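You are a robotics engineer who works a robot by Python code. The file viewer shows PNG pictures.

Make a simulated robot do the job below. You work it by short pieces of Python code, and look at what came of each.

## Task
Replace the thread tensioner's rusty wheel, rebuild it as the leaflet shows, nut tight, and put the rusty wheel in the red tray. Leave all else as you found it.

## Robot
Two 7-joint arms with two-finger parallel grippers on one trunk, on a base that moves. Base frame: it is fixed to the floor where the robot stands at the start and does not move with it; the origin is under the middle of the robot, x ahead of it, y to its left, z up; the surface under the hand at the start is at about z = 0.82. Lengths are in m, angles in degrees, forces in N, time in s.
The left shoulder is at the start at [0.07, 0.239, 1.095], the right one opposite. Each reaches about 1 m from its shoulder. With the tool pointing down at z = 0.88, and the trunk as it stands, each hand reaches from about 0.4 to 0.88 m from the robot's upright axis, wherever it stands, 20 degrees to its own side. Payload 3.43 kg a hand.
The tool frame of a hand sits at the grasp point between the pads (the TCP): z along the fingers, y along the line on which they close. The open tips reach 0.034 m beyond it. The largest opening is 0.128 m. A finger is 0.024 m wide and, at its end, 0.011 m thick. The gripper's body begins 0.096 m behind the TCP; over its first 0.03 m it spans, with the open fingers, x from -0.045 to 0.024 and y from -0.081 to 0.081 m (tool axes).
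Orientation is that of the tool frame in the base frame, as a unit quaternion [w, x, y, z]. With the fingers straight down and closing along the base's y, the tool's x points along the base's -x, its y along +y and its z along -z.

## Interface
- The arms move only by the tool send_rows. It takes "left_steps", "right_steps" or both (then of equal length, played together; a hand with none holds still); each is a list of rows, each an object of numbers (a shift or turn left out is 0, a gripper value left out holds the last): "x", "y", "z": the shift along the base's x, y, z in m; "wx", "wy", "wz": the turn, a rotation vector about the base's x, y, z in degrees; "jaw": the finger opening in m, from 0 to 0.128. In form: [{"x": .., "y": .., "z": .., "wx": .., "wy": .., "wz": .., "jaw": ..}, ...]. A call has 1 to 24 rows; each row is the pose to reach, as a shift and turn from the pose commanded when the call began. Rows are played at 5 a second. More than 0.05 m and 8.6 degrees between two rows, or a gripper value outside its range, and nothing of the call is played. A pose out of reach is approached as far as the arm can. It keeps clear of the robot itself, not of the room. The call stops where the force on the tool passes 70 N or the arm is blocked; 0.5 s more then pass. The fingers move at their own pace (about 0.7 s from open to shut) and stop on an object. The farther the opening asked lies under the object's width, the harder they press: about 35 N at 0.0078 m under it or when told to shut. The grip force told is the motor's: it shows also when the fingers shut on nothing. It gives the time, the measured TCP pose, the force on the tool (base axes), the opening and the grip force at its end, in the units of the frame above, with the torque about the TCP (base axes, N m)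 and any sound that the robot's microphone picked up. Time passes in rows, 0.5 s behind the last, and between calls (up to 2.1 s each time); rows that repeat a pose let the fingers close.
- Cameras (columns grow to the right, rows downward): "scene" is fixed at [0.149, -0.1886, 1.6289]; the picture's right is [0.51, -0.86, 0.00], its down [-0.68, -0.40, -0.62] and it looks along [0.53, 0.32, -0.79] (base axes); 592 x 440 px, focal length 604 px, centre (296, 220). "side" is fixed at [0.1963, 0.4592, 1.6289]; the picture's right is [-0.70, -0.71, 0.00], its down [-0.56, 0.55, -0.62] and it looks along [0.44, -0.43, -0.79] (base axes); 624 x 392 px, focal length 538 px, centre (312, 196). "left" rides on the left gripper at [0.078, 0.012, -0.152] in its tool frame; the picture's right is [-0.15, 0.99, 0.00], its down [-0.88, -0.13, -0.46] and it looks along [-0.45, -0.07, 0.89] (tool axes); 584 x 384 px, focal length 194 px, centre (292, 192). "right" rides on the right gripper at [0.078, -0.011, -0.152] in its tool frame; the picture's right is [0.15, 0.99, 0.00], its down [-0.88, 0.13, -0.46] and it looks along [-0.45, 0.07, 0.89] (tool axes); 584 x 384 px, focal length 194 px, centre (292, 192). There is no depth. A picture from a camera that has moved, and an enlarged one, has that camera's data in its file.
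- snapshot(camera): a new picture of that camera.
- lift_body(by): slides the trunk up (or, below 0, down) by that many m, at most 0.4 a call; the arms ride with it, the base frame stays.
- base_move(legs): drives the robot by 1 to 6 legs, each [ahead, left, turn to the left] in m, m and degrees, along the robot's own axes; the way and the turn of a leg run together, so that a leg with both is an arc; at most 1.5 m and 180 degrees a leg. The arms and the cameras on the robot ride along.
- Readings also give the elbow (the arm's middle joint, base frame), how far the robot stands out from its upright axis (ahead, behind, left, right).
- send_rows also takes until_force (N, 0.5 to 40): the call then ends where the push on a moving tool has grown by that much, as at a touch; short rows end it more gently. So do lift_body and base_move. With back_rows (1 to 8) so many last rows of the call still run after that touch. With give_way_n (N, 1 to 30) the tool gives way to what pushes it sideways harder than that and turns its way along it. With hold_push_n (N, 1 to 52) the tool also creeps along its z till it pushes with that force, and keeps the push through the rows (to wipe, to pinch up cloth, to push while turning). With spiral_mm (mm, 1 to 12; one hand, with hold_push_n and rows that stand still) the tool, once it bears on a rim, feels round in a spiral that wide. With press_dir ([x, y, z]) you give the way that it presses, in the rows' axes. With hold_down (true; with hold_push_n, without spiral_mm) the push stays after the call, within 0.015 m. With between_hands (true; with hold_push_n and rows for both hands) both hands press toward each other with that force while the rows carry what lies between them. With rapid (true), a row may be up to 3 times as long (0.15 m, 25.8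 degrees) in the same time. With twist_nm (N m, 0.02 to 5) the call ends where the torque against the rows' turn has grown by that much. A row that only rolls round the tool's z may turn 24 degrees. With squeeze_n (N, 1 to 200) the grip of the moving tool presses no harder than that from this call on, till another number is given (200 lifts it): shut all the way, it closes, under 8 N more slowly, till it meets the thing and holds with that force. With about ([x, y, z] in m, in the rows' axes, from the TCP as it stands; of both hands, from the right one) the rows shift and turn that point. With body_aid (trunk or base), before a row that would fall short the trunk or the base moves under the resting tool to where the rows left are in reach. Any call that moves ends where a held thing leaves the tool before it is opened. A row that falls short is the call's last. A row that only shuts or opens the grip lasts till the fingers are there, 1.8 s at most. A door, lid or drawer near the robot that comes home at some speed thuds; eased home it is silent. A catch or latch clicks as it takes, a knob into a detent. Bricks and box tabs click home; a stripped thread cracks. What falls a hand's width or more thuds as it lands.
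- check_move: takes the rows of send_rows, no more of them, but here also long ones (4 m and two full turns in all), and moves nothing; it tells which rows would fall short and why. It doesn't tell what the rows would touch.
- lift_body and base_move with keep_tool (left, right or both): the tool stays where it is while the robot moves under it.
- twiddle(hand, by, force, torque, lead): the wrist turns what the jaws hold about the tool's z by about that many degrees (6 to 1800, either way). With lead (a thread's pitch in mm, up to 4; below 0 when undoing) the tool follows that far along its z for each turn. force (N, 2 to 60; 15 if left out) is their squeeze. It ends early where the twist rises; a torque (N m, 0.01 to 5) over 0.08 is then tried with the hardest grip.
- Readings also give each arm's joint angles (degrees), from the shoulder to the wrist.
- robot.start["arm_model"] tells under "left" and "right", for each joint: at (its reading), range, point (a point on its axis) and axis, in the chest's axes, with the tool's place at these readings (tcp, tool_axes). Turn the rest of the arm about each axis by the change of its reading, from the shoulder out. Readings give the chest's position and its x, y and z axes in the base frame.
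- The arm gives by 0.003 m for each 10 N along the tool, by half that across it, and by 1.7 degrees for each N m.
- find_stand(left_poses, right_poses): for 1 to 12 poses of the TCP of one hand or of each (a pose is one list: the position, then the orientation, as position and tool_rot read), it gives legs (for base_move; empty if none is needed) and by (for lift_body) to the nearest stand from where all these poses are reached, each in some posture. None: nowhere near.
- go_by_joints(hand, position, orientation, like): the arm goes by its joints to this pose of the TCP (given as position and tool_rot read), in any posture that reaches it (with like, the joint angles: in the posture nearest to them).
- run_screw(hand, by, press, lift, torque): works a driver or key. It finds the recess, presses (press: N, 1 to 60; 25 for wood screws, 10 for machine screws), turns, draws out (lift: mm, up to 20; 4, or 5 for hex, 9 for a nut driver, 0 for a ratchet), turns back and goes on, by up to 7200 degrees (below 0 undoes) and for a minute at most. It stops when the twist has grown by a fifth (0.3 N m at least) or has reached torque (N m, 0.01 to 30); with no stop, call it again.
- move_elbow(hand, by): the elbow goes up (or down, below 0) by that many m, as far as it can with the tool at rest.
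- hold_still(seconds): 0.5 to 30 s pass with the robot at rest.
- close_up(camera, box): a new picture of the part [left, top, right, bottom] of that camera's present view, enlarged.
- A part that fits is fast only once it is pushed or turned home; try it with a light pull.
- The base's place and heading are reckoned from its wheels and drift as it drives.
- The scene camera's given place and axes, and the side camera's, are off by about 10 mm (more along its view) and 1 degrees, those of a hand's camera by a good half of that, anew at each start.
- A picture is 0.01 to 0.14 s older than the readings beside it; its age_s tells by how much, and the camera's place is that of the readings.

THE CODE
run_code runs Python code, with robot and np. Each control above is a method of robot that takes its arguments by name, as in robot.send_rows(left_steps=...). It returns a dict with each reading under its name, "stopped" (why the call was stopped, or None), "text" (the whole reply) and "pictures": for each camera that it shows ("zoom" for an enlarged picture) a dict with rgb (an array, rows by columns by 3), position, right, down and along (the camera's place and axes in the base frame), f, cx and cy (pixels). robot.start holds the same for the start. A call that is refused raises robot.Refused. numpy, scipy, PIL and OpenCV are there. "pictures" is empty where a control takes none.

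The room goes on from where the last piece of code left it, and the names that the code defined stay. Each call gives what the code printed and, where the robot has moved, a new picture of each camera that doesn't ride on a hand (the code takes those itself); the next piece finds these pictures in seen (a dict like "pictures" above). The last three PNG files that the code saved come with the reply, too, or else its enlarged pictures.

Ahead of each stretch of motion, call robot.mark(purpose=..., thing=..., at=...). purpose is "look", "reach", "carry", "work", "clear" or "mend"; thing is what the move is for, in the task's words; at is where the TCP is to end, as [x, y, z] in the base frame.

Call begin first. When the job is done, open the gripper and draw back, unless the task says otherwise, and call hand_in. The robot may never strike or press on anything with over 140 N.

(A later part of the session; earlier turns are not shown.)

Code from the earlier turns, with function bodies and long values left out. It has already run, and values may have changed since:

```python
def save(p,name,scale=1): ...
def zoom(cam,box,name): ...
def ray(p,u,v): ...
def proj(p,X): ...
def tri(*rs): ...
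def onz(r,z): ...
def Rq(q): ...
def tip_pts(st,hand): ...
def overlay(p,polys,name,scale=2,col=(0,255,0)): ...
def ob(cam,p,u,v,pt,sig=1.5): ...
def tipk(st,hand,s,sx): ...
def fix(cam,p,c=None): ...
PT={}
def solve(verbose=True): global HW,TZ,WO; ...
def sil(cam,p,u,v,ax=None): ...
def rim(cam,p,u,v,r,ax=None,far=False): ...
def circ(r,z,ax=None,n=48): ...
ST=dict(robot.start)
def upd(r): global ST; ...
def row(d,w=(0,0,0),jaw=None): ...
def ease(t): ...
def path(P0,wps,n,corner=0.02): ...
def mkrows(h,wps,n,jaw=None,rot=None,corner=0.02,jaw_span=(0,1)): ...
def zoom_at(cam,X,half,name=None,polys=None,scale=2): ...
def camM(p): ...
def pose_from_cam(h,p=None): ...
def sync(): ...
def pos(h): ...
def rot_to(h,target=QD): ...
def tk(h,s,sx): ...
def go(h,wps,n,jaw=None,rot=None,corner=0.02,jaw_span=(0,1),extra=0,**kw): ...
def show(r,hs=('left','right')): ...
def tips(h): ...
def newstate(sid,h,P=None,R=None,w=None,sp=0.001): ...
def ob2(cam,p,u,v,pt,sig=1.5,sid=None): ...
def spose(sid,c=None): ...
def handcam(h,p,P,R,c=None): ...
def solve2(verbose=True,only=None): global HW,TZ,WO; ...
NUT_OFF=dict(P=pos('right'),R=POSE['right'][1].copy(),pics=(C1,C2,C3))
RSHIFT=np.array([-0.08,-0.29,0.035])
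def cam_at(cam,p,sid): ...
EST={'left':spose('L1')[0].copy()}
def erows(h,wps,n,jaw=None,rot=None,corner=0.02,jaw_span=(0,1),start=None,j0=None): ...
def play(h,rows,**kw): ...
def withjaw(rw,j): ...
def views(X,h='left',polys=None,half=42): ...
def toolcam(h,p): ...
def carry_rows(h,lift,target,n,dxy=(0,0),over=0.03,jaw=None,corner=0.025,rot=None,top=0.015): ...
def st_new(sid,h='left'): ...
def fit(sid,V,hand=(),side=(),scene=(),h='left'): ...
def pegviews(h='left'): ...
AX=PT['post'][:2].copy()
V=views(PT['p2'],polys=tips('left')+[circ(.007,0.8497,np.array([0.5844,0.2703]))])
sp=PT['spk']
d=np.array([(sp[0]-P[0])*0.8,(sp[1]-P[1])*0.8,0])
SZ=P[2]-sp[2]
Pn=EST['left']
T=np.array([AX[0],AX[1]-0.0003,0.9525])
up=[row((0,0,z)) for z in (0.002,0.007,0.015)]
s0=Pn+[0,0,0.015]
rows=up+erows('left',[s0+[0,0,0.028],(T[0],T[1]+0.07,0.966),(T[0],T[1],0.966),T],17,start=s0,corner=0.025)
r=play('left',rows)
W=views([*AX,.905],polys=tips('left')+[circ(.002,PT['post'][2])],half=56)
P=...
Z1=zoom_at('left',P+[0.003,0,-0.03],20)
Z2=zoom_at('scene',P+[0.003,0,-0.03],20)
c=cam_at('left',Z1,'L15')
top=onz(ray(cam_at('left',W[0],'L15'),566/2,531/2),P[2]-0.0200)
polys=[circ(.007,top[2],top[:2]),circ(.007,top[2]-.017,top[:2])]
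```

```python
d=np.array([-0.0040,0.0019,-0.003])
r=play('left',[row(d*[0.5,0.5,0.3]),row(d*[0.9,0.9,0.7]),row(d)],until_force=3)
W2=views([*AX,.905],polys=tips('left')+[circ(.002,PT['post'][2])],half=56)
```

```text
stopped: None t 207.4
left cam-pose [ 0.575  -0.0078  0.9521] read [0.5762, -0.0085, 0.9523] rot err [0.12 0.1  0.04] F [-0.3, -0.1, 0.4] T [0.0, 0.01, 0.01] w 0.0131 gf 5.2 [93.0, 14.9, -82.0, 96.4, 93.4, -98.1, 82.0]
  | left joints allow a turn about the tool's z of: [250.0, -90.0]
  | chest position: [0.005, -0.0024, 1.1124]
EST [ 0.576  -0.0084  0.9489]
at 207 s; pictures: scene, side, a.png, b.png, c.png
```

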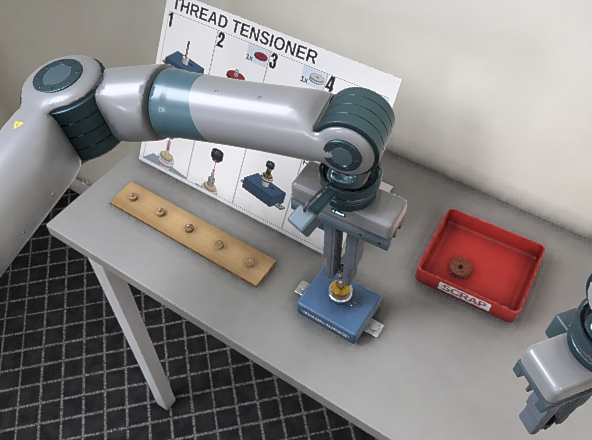

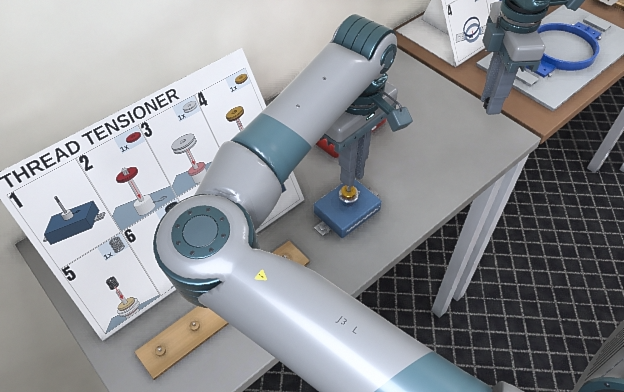

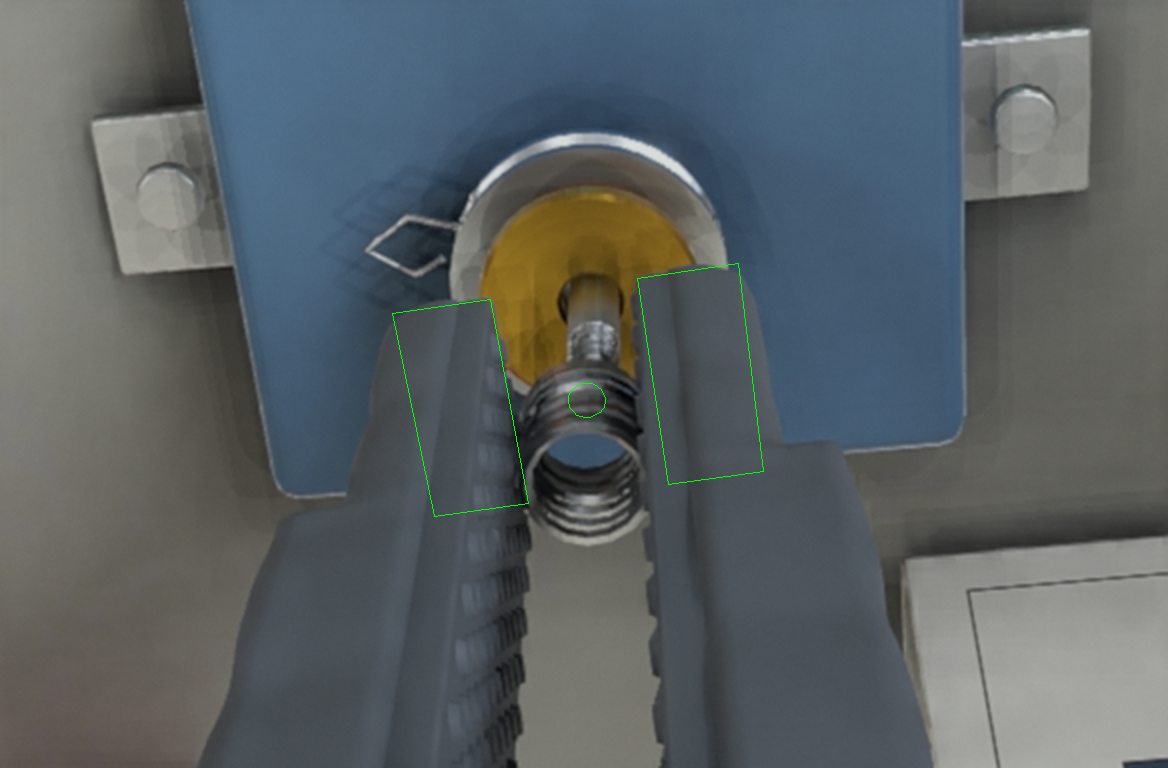

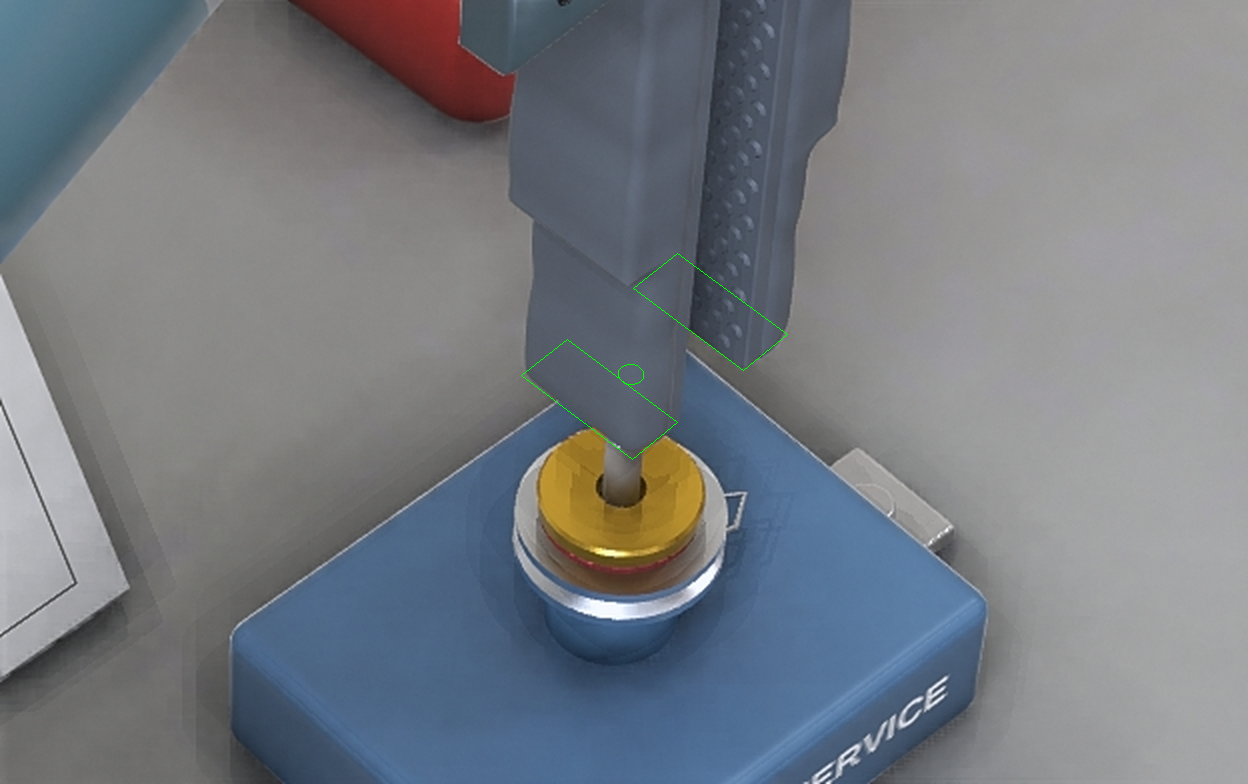

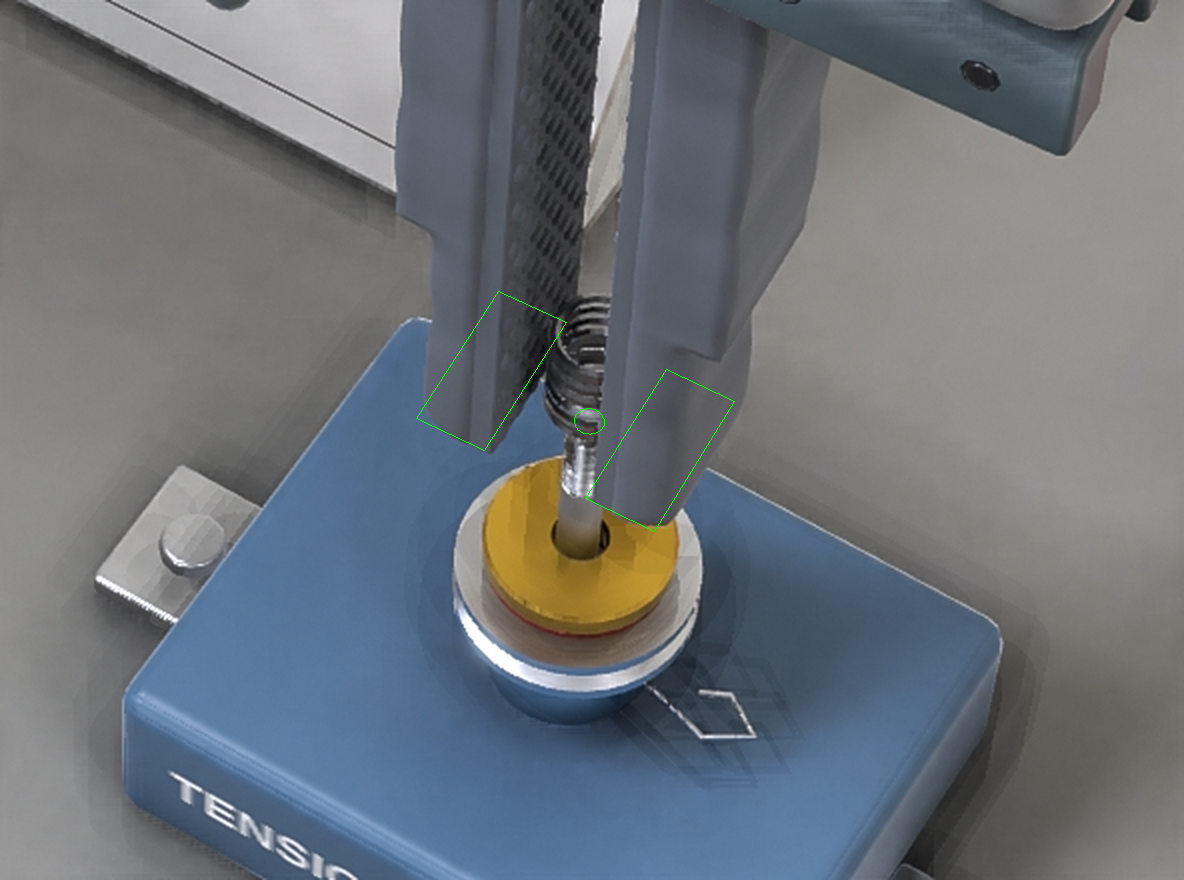

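```python
P,R=fit('L16',W2,hand=[((-1,1),491,299),((1,1),638,278),('boltL',1025,120),('boltR',169,196),('wire',366,250)],side=[((-1,1),745,370)],scene=[((1,1),492,453),((-1,1),593,499)])
top=onz(ray(cam_at('left',W2[0],'L16'),587/2,487/2),P[2]-0.0200);print(top,top-P,'shift',PT['post'][:2]-top[:2])
sh=(PT['post'][:2]-top[:2]);assert np.abs(sh).max()<0.002
dx,dy=sh*0.7
tot=P[2]-0.0372-0.8802;print(tot)
zs_=[-0.0015,-0.004,-0.007,-0.011,-0.015,-0.019,-0.023,-0.027,-(tot-0.004),-(tot-0.0015),-(tot+0.0005),-(tot+0.002)]
r=play('left',[row((dx,dy,z)) for z in zs_],until_force=3.5)
W3=views([*AX,.89],polys=tips('left')+[circ(.002,PT['post'][2]),circ(.007,.8802),circ(.007,.897)],half=42)
```

```text
L16 [ 0.5756 -0.0085  0.9515] [-0.13 -0.22 -0.05] corr [-0.     -0.0004 -0.0006] tip centre [ 0.5757 -0.0086  0.9175]
[ 0.5795 -0.0086  0.9315] [ 0.0039 -0.0001 -0.02  ] shift [0.0002 0.0006]
0.03414775348359422
stopped: None t 209.9
left cam-pose [ 0.5763 -0.006   0.9173] read [0.5782, -0.0067, 0.9177] rot err [ 0.15  0.18 -0.  ] F [-1.6, -0.4, 2.8] T [0.01, 0.01, 0.01] w 0.0131 gf 5.4 [90.2, 15.3, -83.5, 97.1, 90.5, -96.2, 81.8]
  | left joints allow a turn about the tool's z of: [250.0, -90.0]
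  | chest position: [0.0048, -0.0024, 1.1125]
EST [ 0.5757 -0.0081  0.9154]
at 210 s; pictures: scene, side, a.png, b.png, c.png
```

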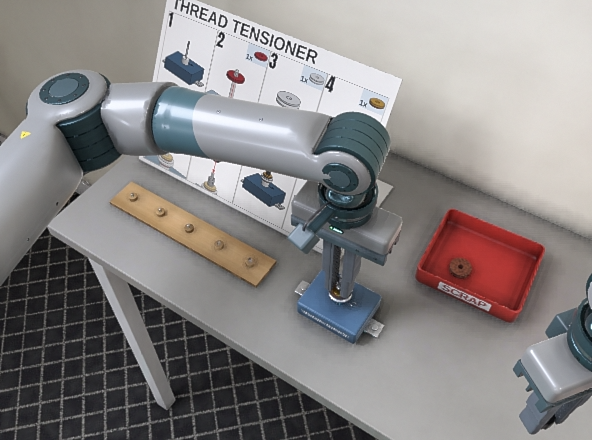

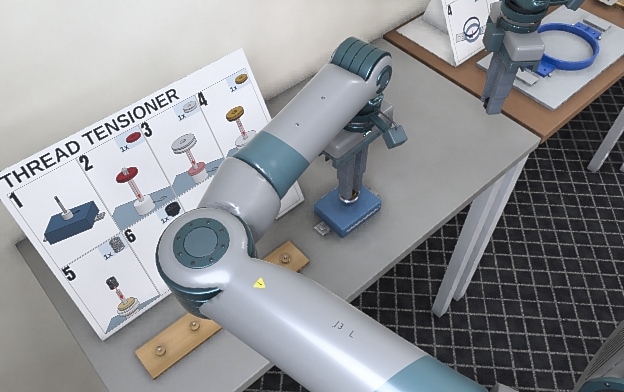

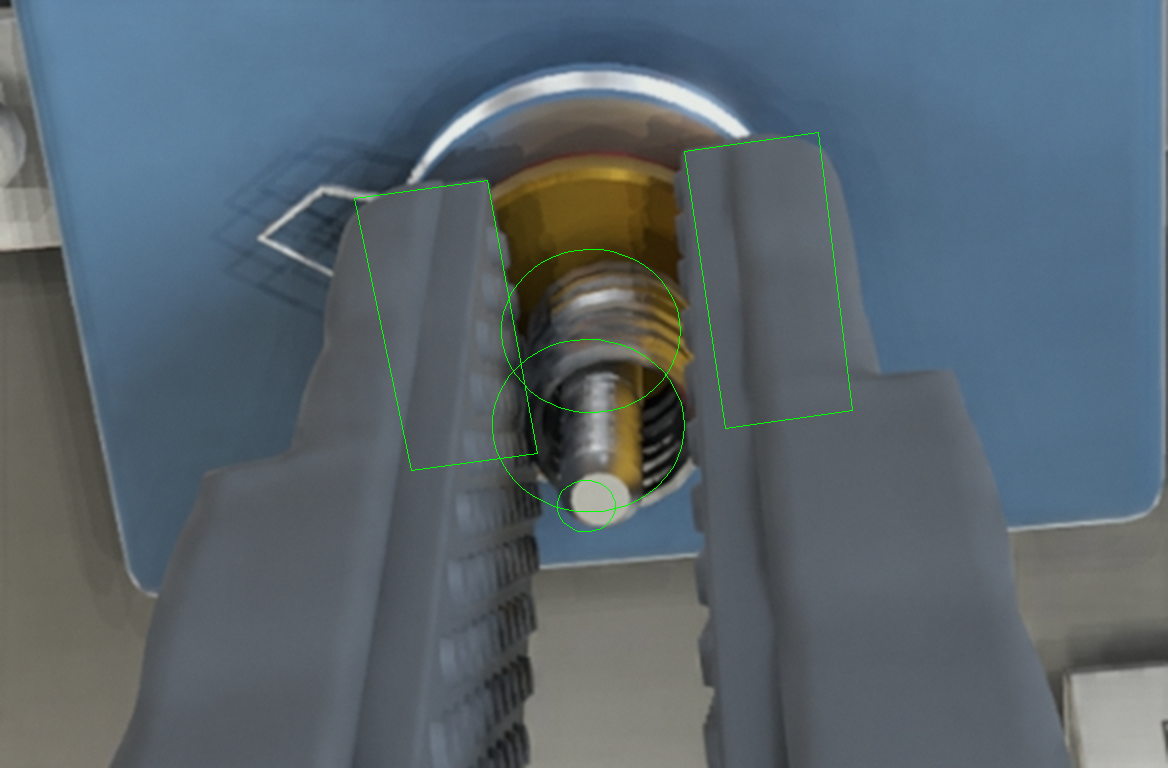

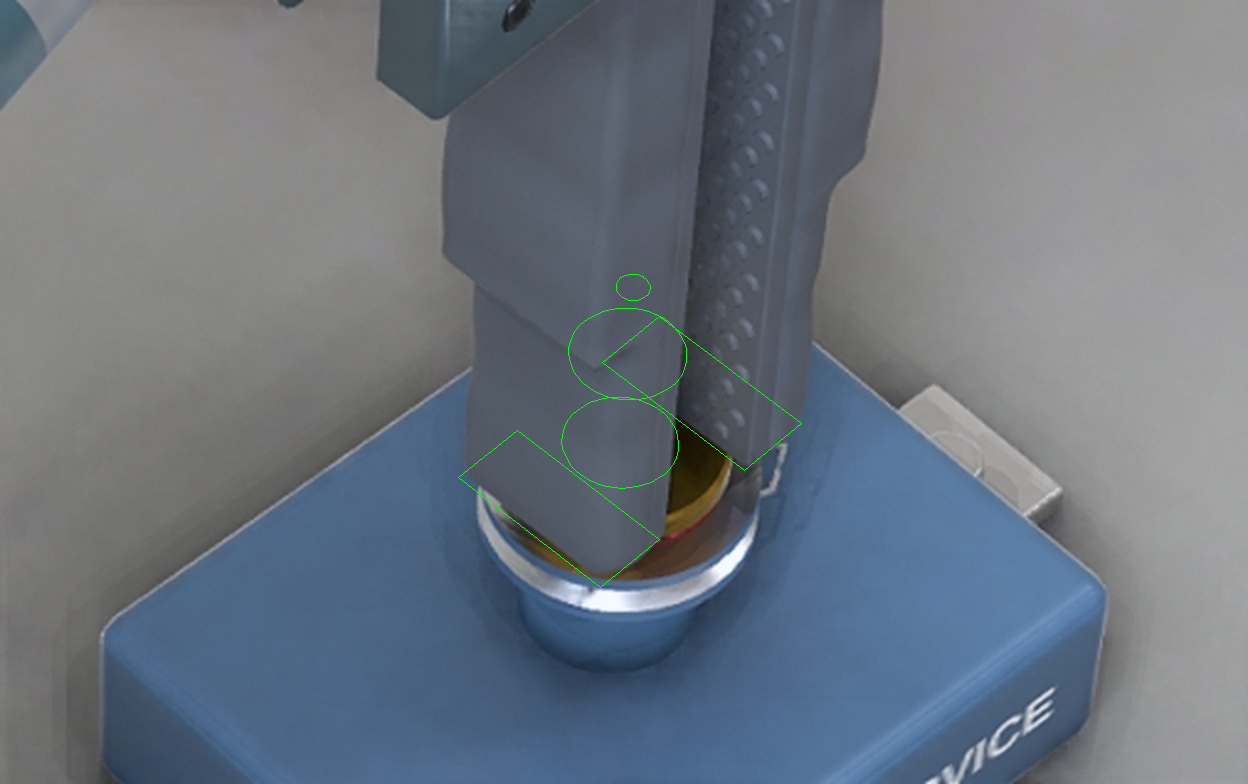

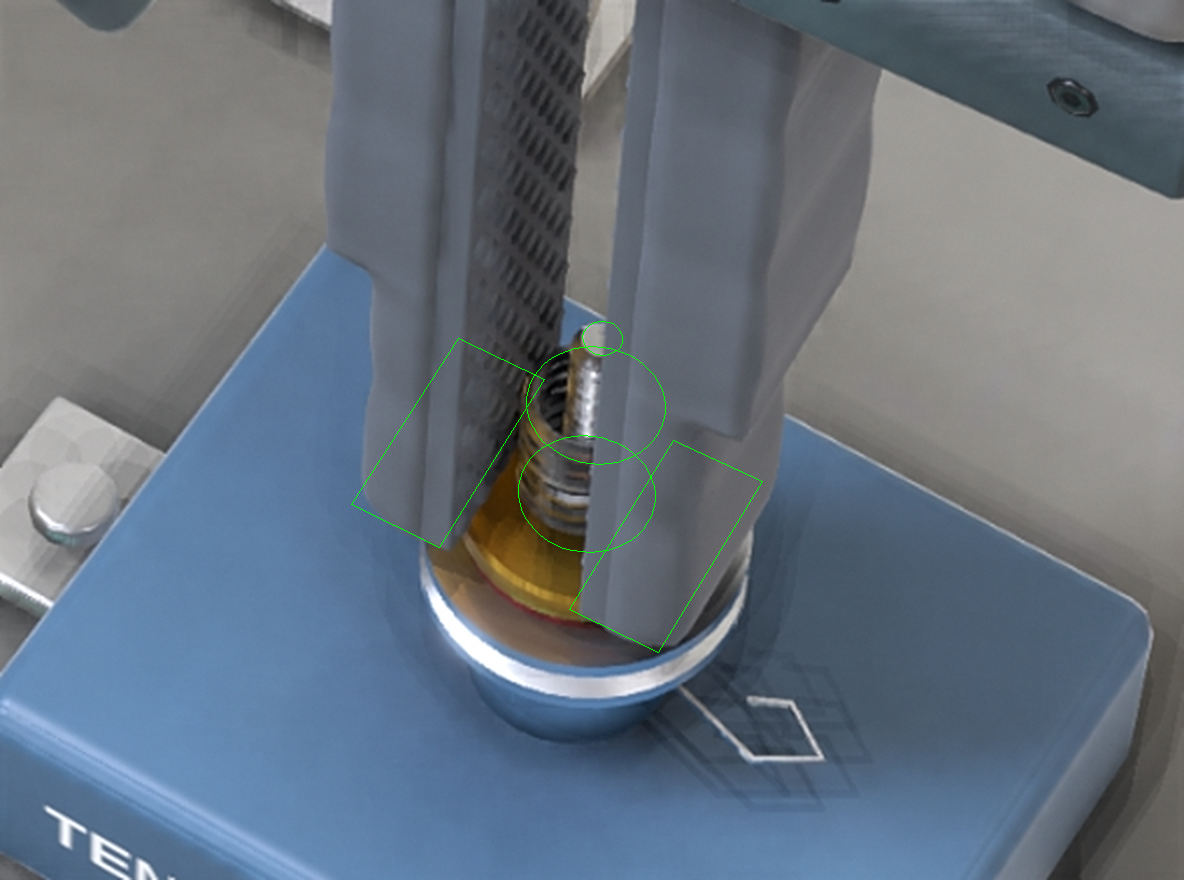

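```python
EST['left']=np.array([0.5767,-0.007,0.9165]);Pn=EST['left']
robot.mark(purpose='clear',thing='spring',at=list(Pn+[0,0,0.04]))
rows=[row((0,0,0),jaw=0.026),row((0,0,0.004)),row((0,0,0.014)),row((0,0,0.028)),row((0,0,0.04))]
r=play('left',rows)
EST['right']=(pos('right')+np.array(ST['right_position']))/2;print('right',EST['right'],'nut-off',NUT_OFF['P'],NUT_OFF['P']+RSHIFT)
robot.mark(purpose='carry',thing='nut',at=[AX[0],AX[1],0.942])
n=18
Pn=EST['left']
lr=erows('left',[Pn+[0,0.004,0.01],(0.58,0.29,1.0)],n-2,corner=0.02);lr+=[lr[-1]]*2
T=np.array([AX[0],AX[1]-0.001,0.954])
rr=[row((0,0,0))]*2+erows('right',[T+[0,0,0.016],T],n-2,corner=0.016)
for a_,b_ in zip(lr,rr): print((Pn+[a_['x'],a_['y'],a_['z']]).round(3),(EST['right']+[b_['x'],b_['y'],b_['z']]).round(3))
print(robot.check_move(left_steps=lr,right_steps=rr)['text'])
r=upd(robot.send_rows(left_steps=lr,right_steps=rr));sync();show(r)
EST['right']=T.copy();EST['left']=np.array([0.58,0.29,1.0])
X=views([*AX,.905],h='right',polys=tips('right')+[circ(.002,PT['post'][2])],half=56)
```

```text
stopped: None t 211.8
left cam-pose [ 0.5772 -0.0064  0.9536] read [0.577, -0.0062, 0.9543] rot err [ 0.04  0.08 -0.06] F [0.3, 0.3, 0.5] T [-0.03, 0.05, 0.01] w 0.0263 gf 0.0 [93.5, 15.1, -82.2, 96.3, 93.8, -98.0, 81.7]
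  | left joints allow a turn about the tool's z of: [250.0, -90.0]
  | chest position: [0.0058, -0.0019, 1.1136]
EST [ 0.5767 -0.007   0.9565]
right [ 0.4998 -0.2977  0.9804] nut-off [ 0.5796 -0.0082  0.9442] [ 0.4996 -0.2982  0.9792]
[ 0.577 -0.006  0.96 ] [ 0.5   -0.298  0.98 ]
[0.577 0.001 0.966] [ 0.5   -0.298  0.98 ]
[0.577 0.016 0.969] [ 0.501 -0.294  0.98 ]
[0.577 0.035 0.971] [ 0.503 -0.285  0.98 ]
[0.577 0.058 0.973] [ 0.507 -0.27   0.979]
[0.578 0.084 0.976] [ 0.513 -0.251  0.979]
[0.578 0.111 0.98 ] [ 0.519 -0.228  0.978]
[0.578 0.139 0.983] [ 0.526 -0.203  0.977]
[0.579 0.167 0.986] [ 0.534 -0.176  0.976]
[0.579 0.194 0.989] [ 0.541 -0.148  0.975]
[0.579 0.22  0.992] [ 0.549 -0.12   0.974]
[0.579 0.243 0.995] [ 0.557 -0.092  0.973]
[0.58  0.262 0.997] [ 0.564 -0.067  0.972]
[0.58  0.277 0.999] [ 0.57  -0.044  0.971]
[0.58  0.287 1.   ] [ 0.575 -0.025  0.971]
[0.58 0.29 1.  ] [ 0.579 -0.011  0.967]
[0.58 0.29 1.  ] [ 0.58  -0.009  0.958]
[0.58 0.29 1.  ] [ 0.58  -0.009  0.954]
every row is in reach
stopped: None t 216.7
left cam-pose [0.5784 0.2884 0.9968] read [0.581, 0.2881, 0.9975] rot err [0.14 0.06 0.01] F [-0.1, 0.3, -0.8] T [0.03, 0.0, 0.02] w 0.0263 gf 0.1 [98.7, 49.7, -82.4, 105.3, 99.0, -101.7, 56.9]
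right cam-pose [ 0.5794 -0.011   0.9543] read [0.5793, -0.0119, 0.9563] rot err [  0.26  -0.36 -50.21] F [-0.1, 0.3, -0.1] T [0.02, 0.05, -0.01] w 0.0221 gf 33.9 [95.1, 17.3, -83.9, 97.1, -84.4, 97.0, -149.8]
  | left joints allow a turn about the tool's z of: [230.0, -110.0]
  | right joints allow a turn about the tool's z of: [350.0, -20.0]
  | chest position: [0.0049, -0.0005, 1.1119]
at 217 s; pictures: scene, side, a.png, b.png, c.png
```

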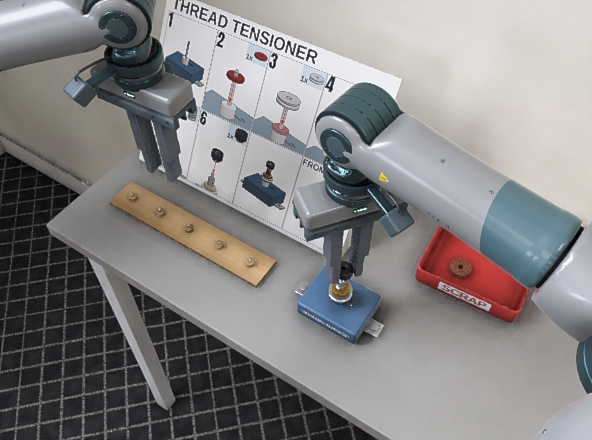

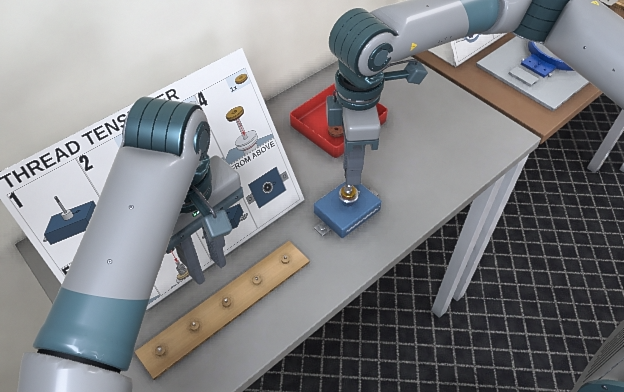

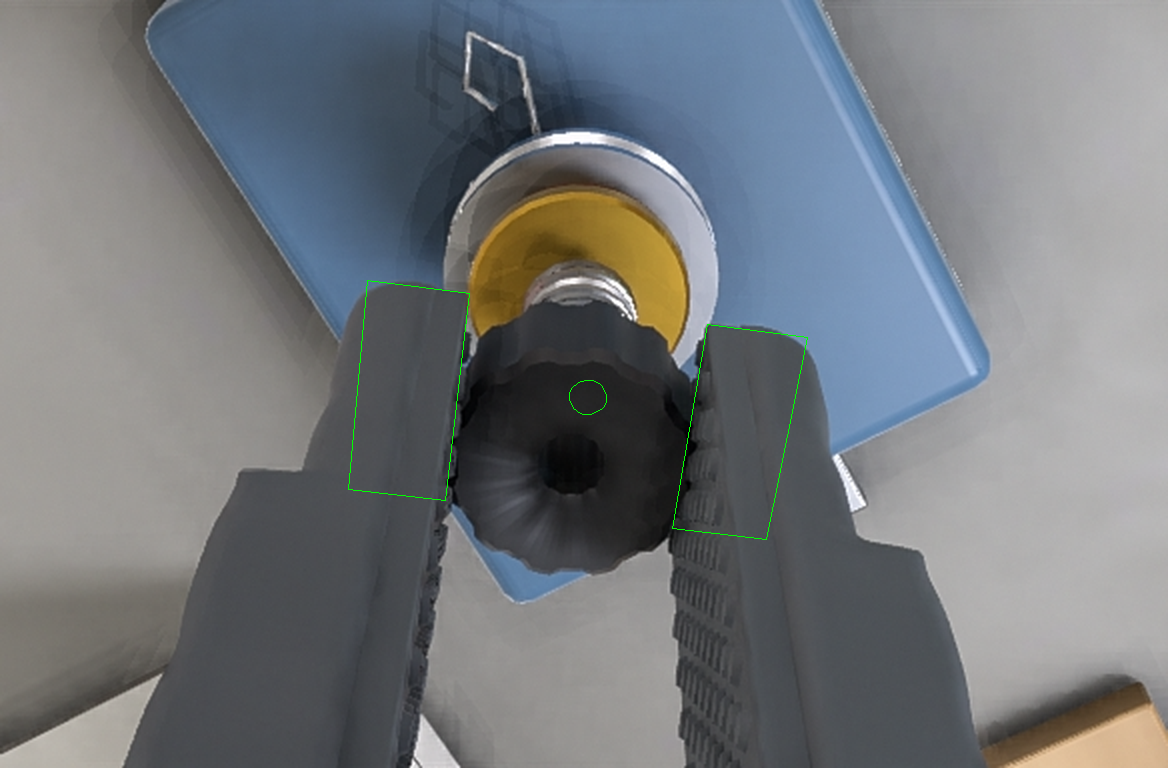

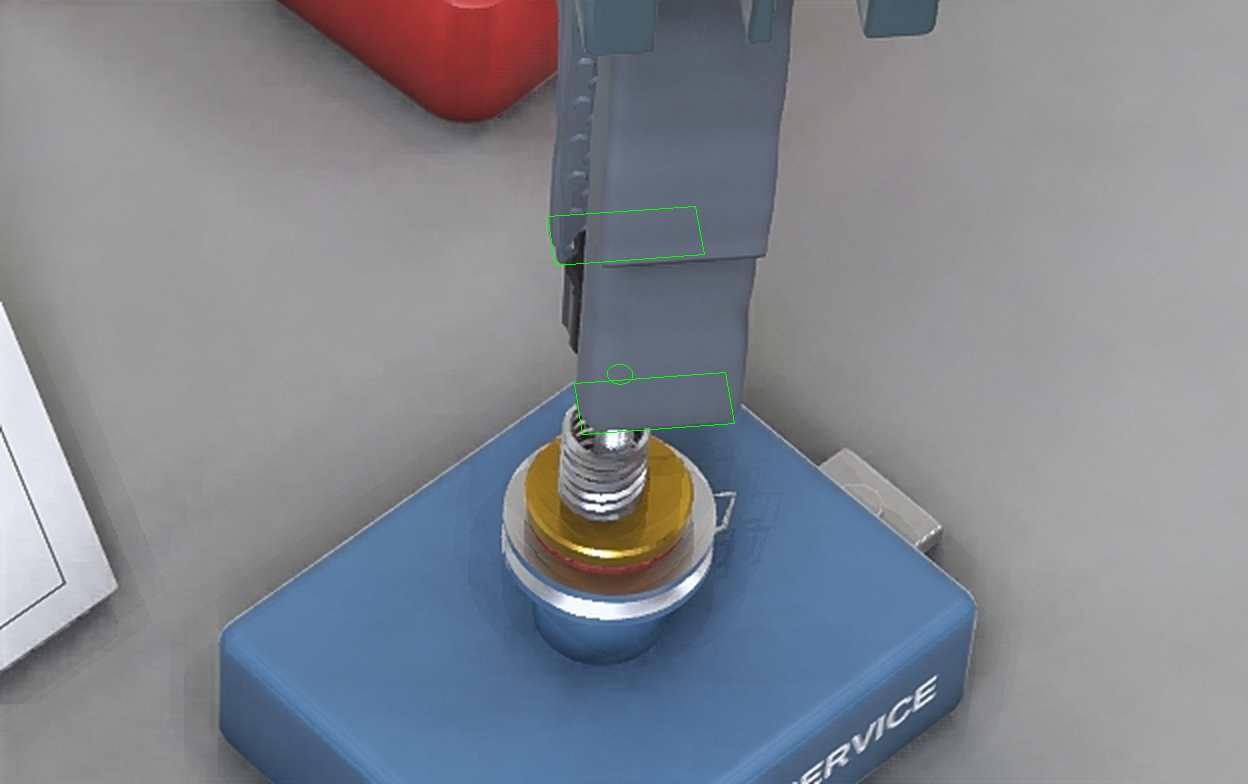

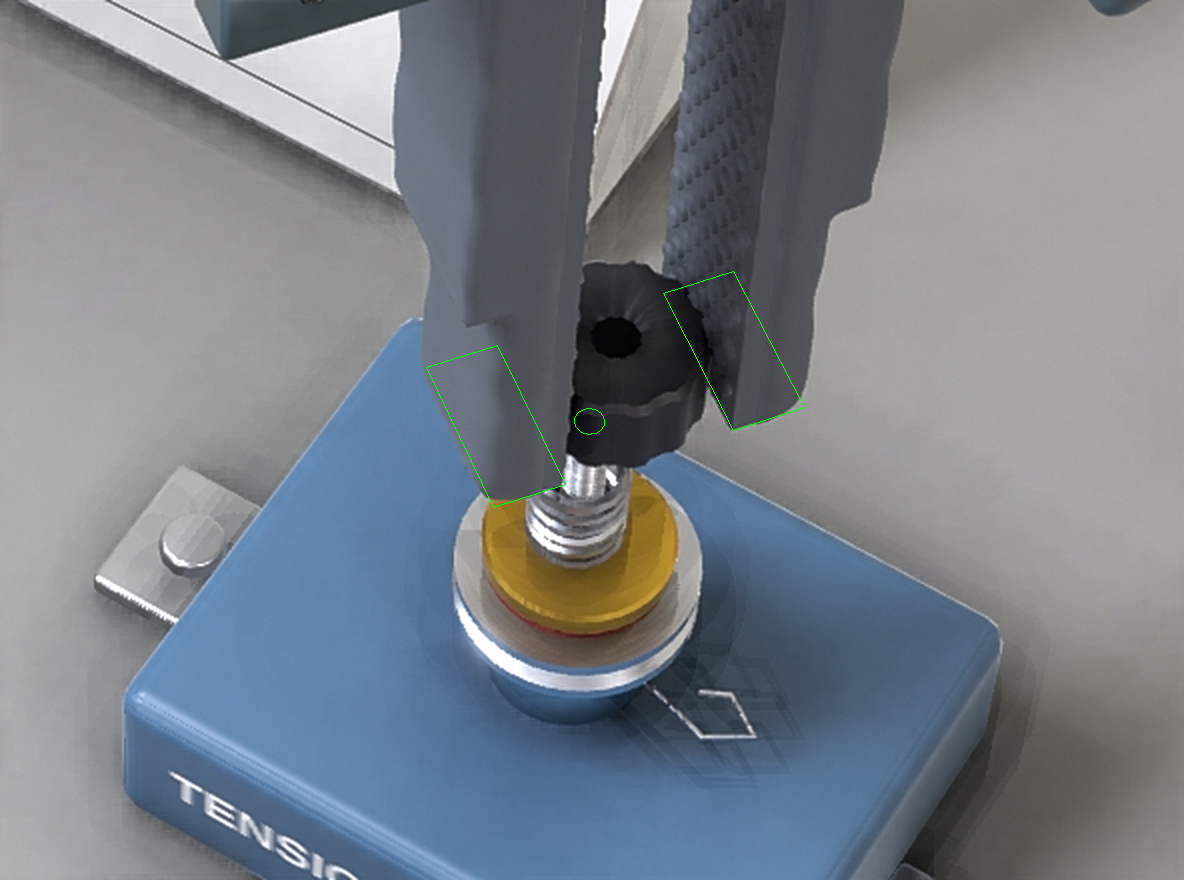

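```python
PT['n1']=np.array([0.5797,-0.011,0.932])
P,R=fit('R3',X,h='right',hand=[((-1,1),469,293),((1,1),707,324),('wire',469,33),('n1',573,463)],scene=[((-1,1),734,430),((1,1),565,485),('n1',617,338)])
print('hole',PT['n1'],'post',PT['post'],'in tool',R.T@(PT['n1']-P))
print('shift',PT['post'][:2]-PT['n1'][:2])
n1=PT['n1']
polys=[circ(.0124,n1[2],n1[:2]),circ(.003,n1[2],n1[:2]),circ(.0135,.8802),circ(.017,.874),circ(.002,PT['post'][2])]
Y=zoom_at('left',[*AX,.905],36,'a.png',polys)
overlay(cam_at('right',X[0],'R3'),polys,'b.png');overlay(fix('scene',X[2]),polys,'c.png')
```

```text
R3 [ 0.5788 -0.0112  0.9554] [-0.22  0.4  50.21] corr [-0.0005  0.0003  0.0001] tip centre [ 0.5787 -0.0114  0.9214]
hole [ 0.5787 -0.0112  0.9325] post [ 0.5797 -0.008   0.9093] in tool [-0.0001  0.0001  0.0229]
shift [0.0009 0.0031]
at 217 s; pictures: a.png, b.png, c.png
```

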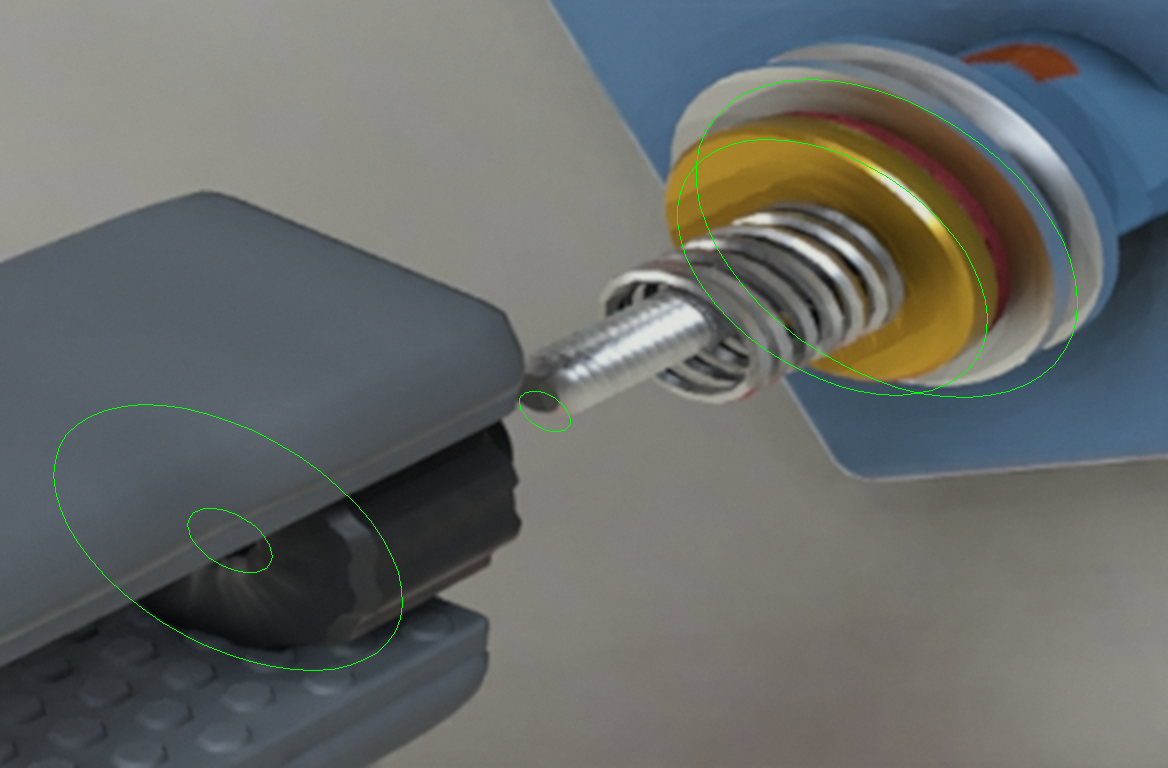

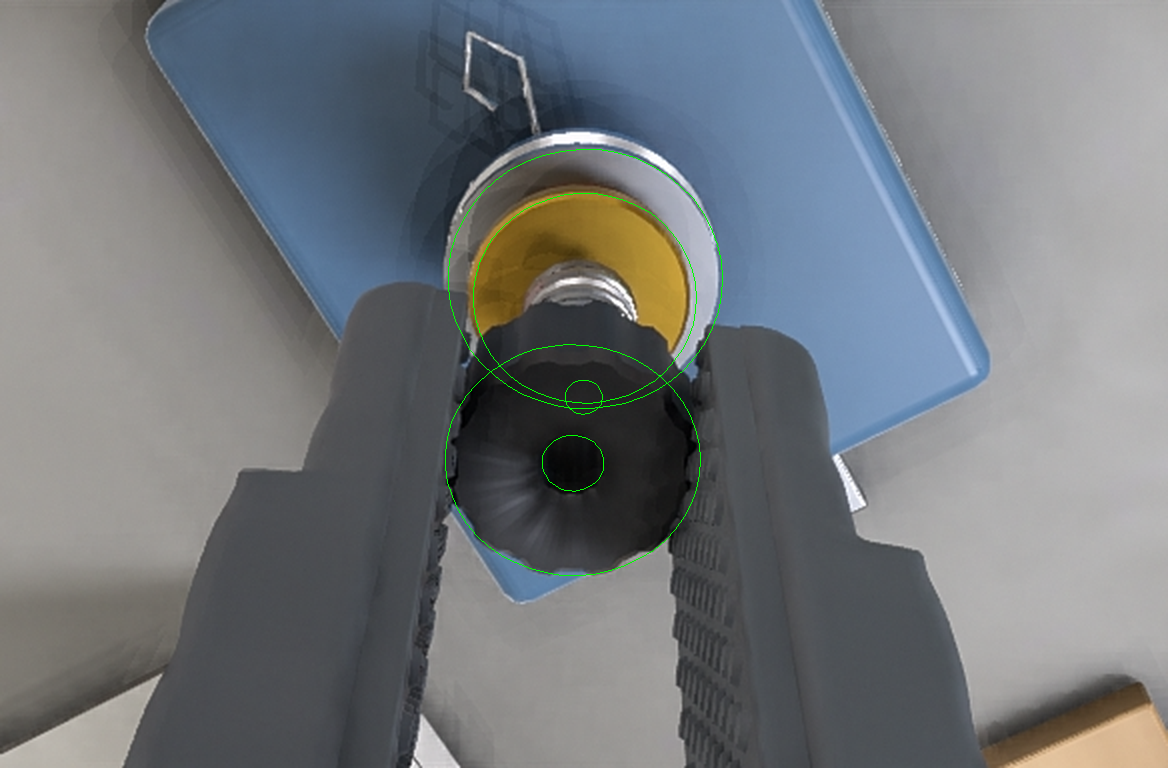

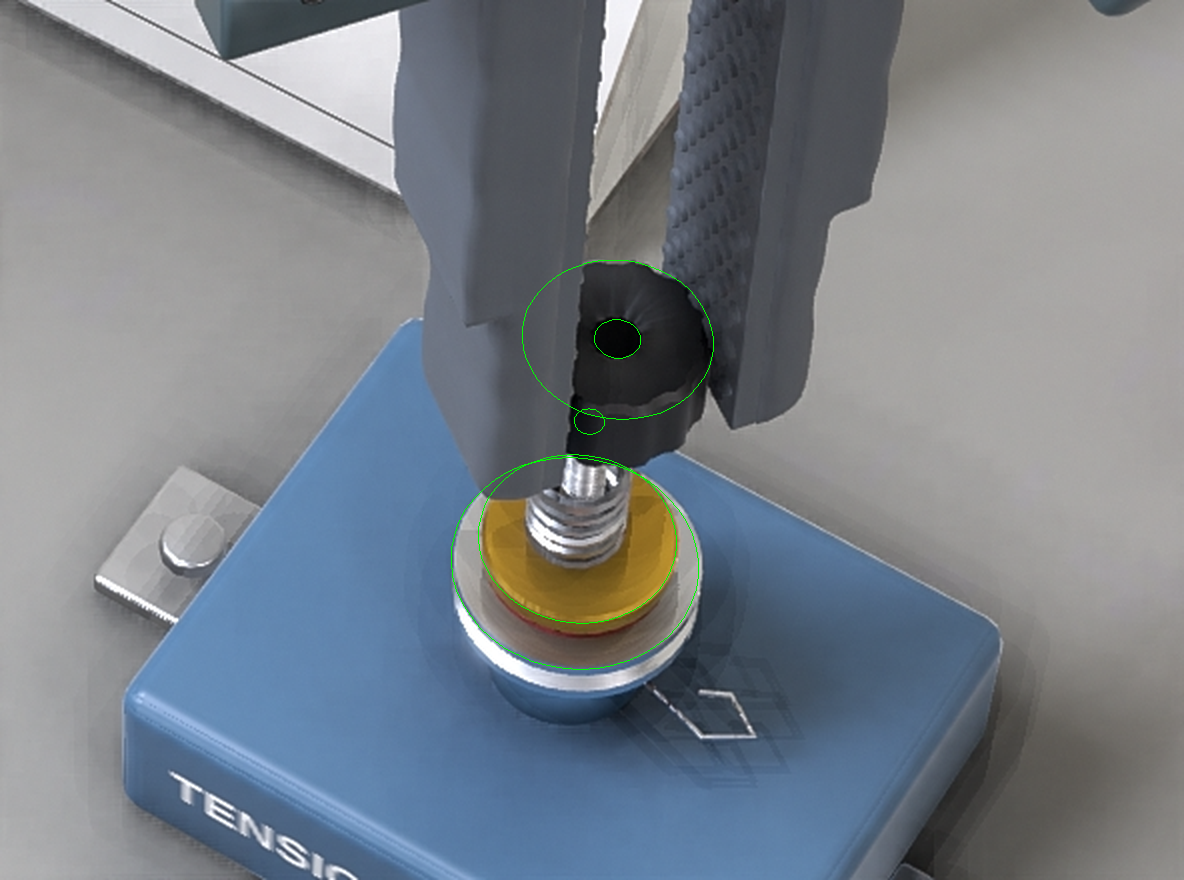

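```python
d=np.array([0.0008,0.0029,-0.0045])
r=play('right',[row(d*[0.4,0.4,0.2]),row(d*[0.8,0.8,0.55]),row(d*[1,1,0.85]),row(d)],until_force=3)
X2=views([*AX,.905],h='right',polys=tips('right')+[circ(.002,PT['post'][2])],half=56)
```

```text
stopped: None t 217.7
right cam-pose [ 0.5801 -0.0079  0.9496] read [0.5815, -0.0087, 0.9515] rot err [  0.2   -0.32 -50.31] F [-0.1, 0.9, -0.5] T [-0.02, -0.03, -0.01] w 0.0221 gf 33.7 [94.7, 16.9, -84.2, 96.7, -84.8, 96.7, -149.9]
  | right joints allow a turn about the tool's z of: [350.0, -20.0]
  | chest position: [0.0049, -0.0003, 1.1119]
EST [ 0.5796 -0.0083  0.9509]
at 218 s; pictures: scene, side, a.png, b.png, c.png
```

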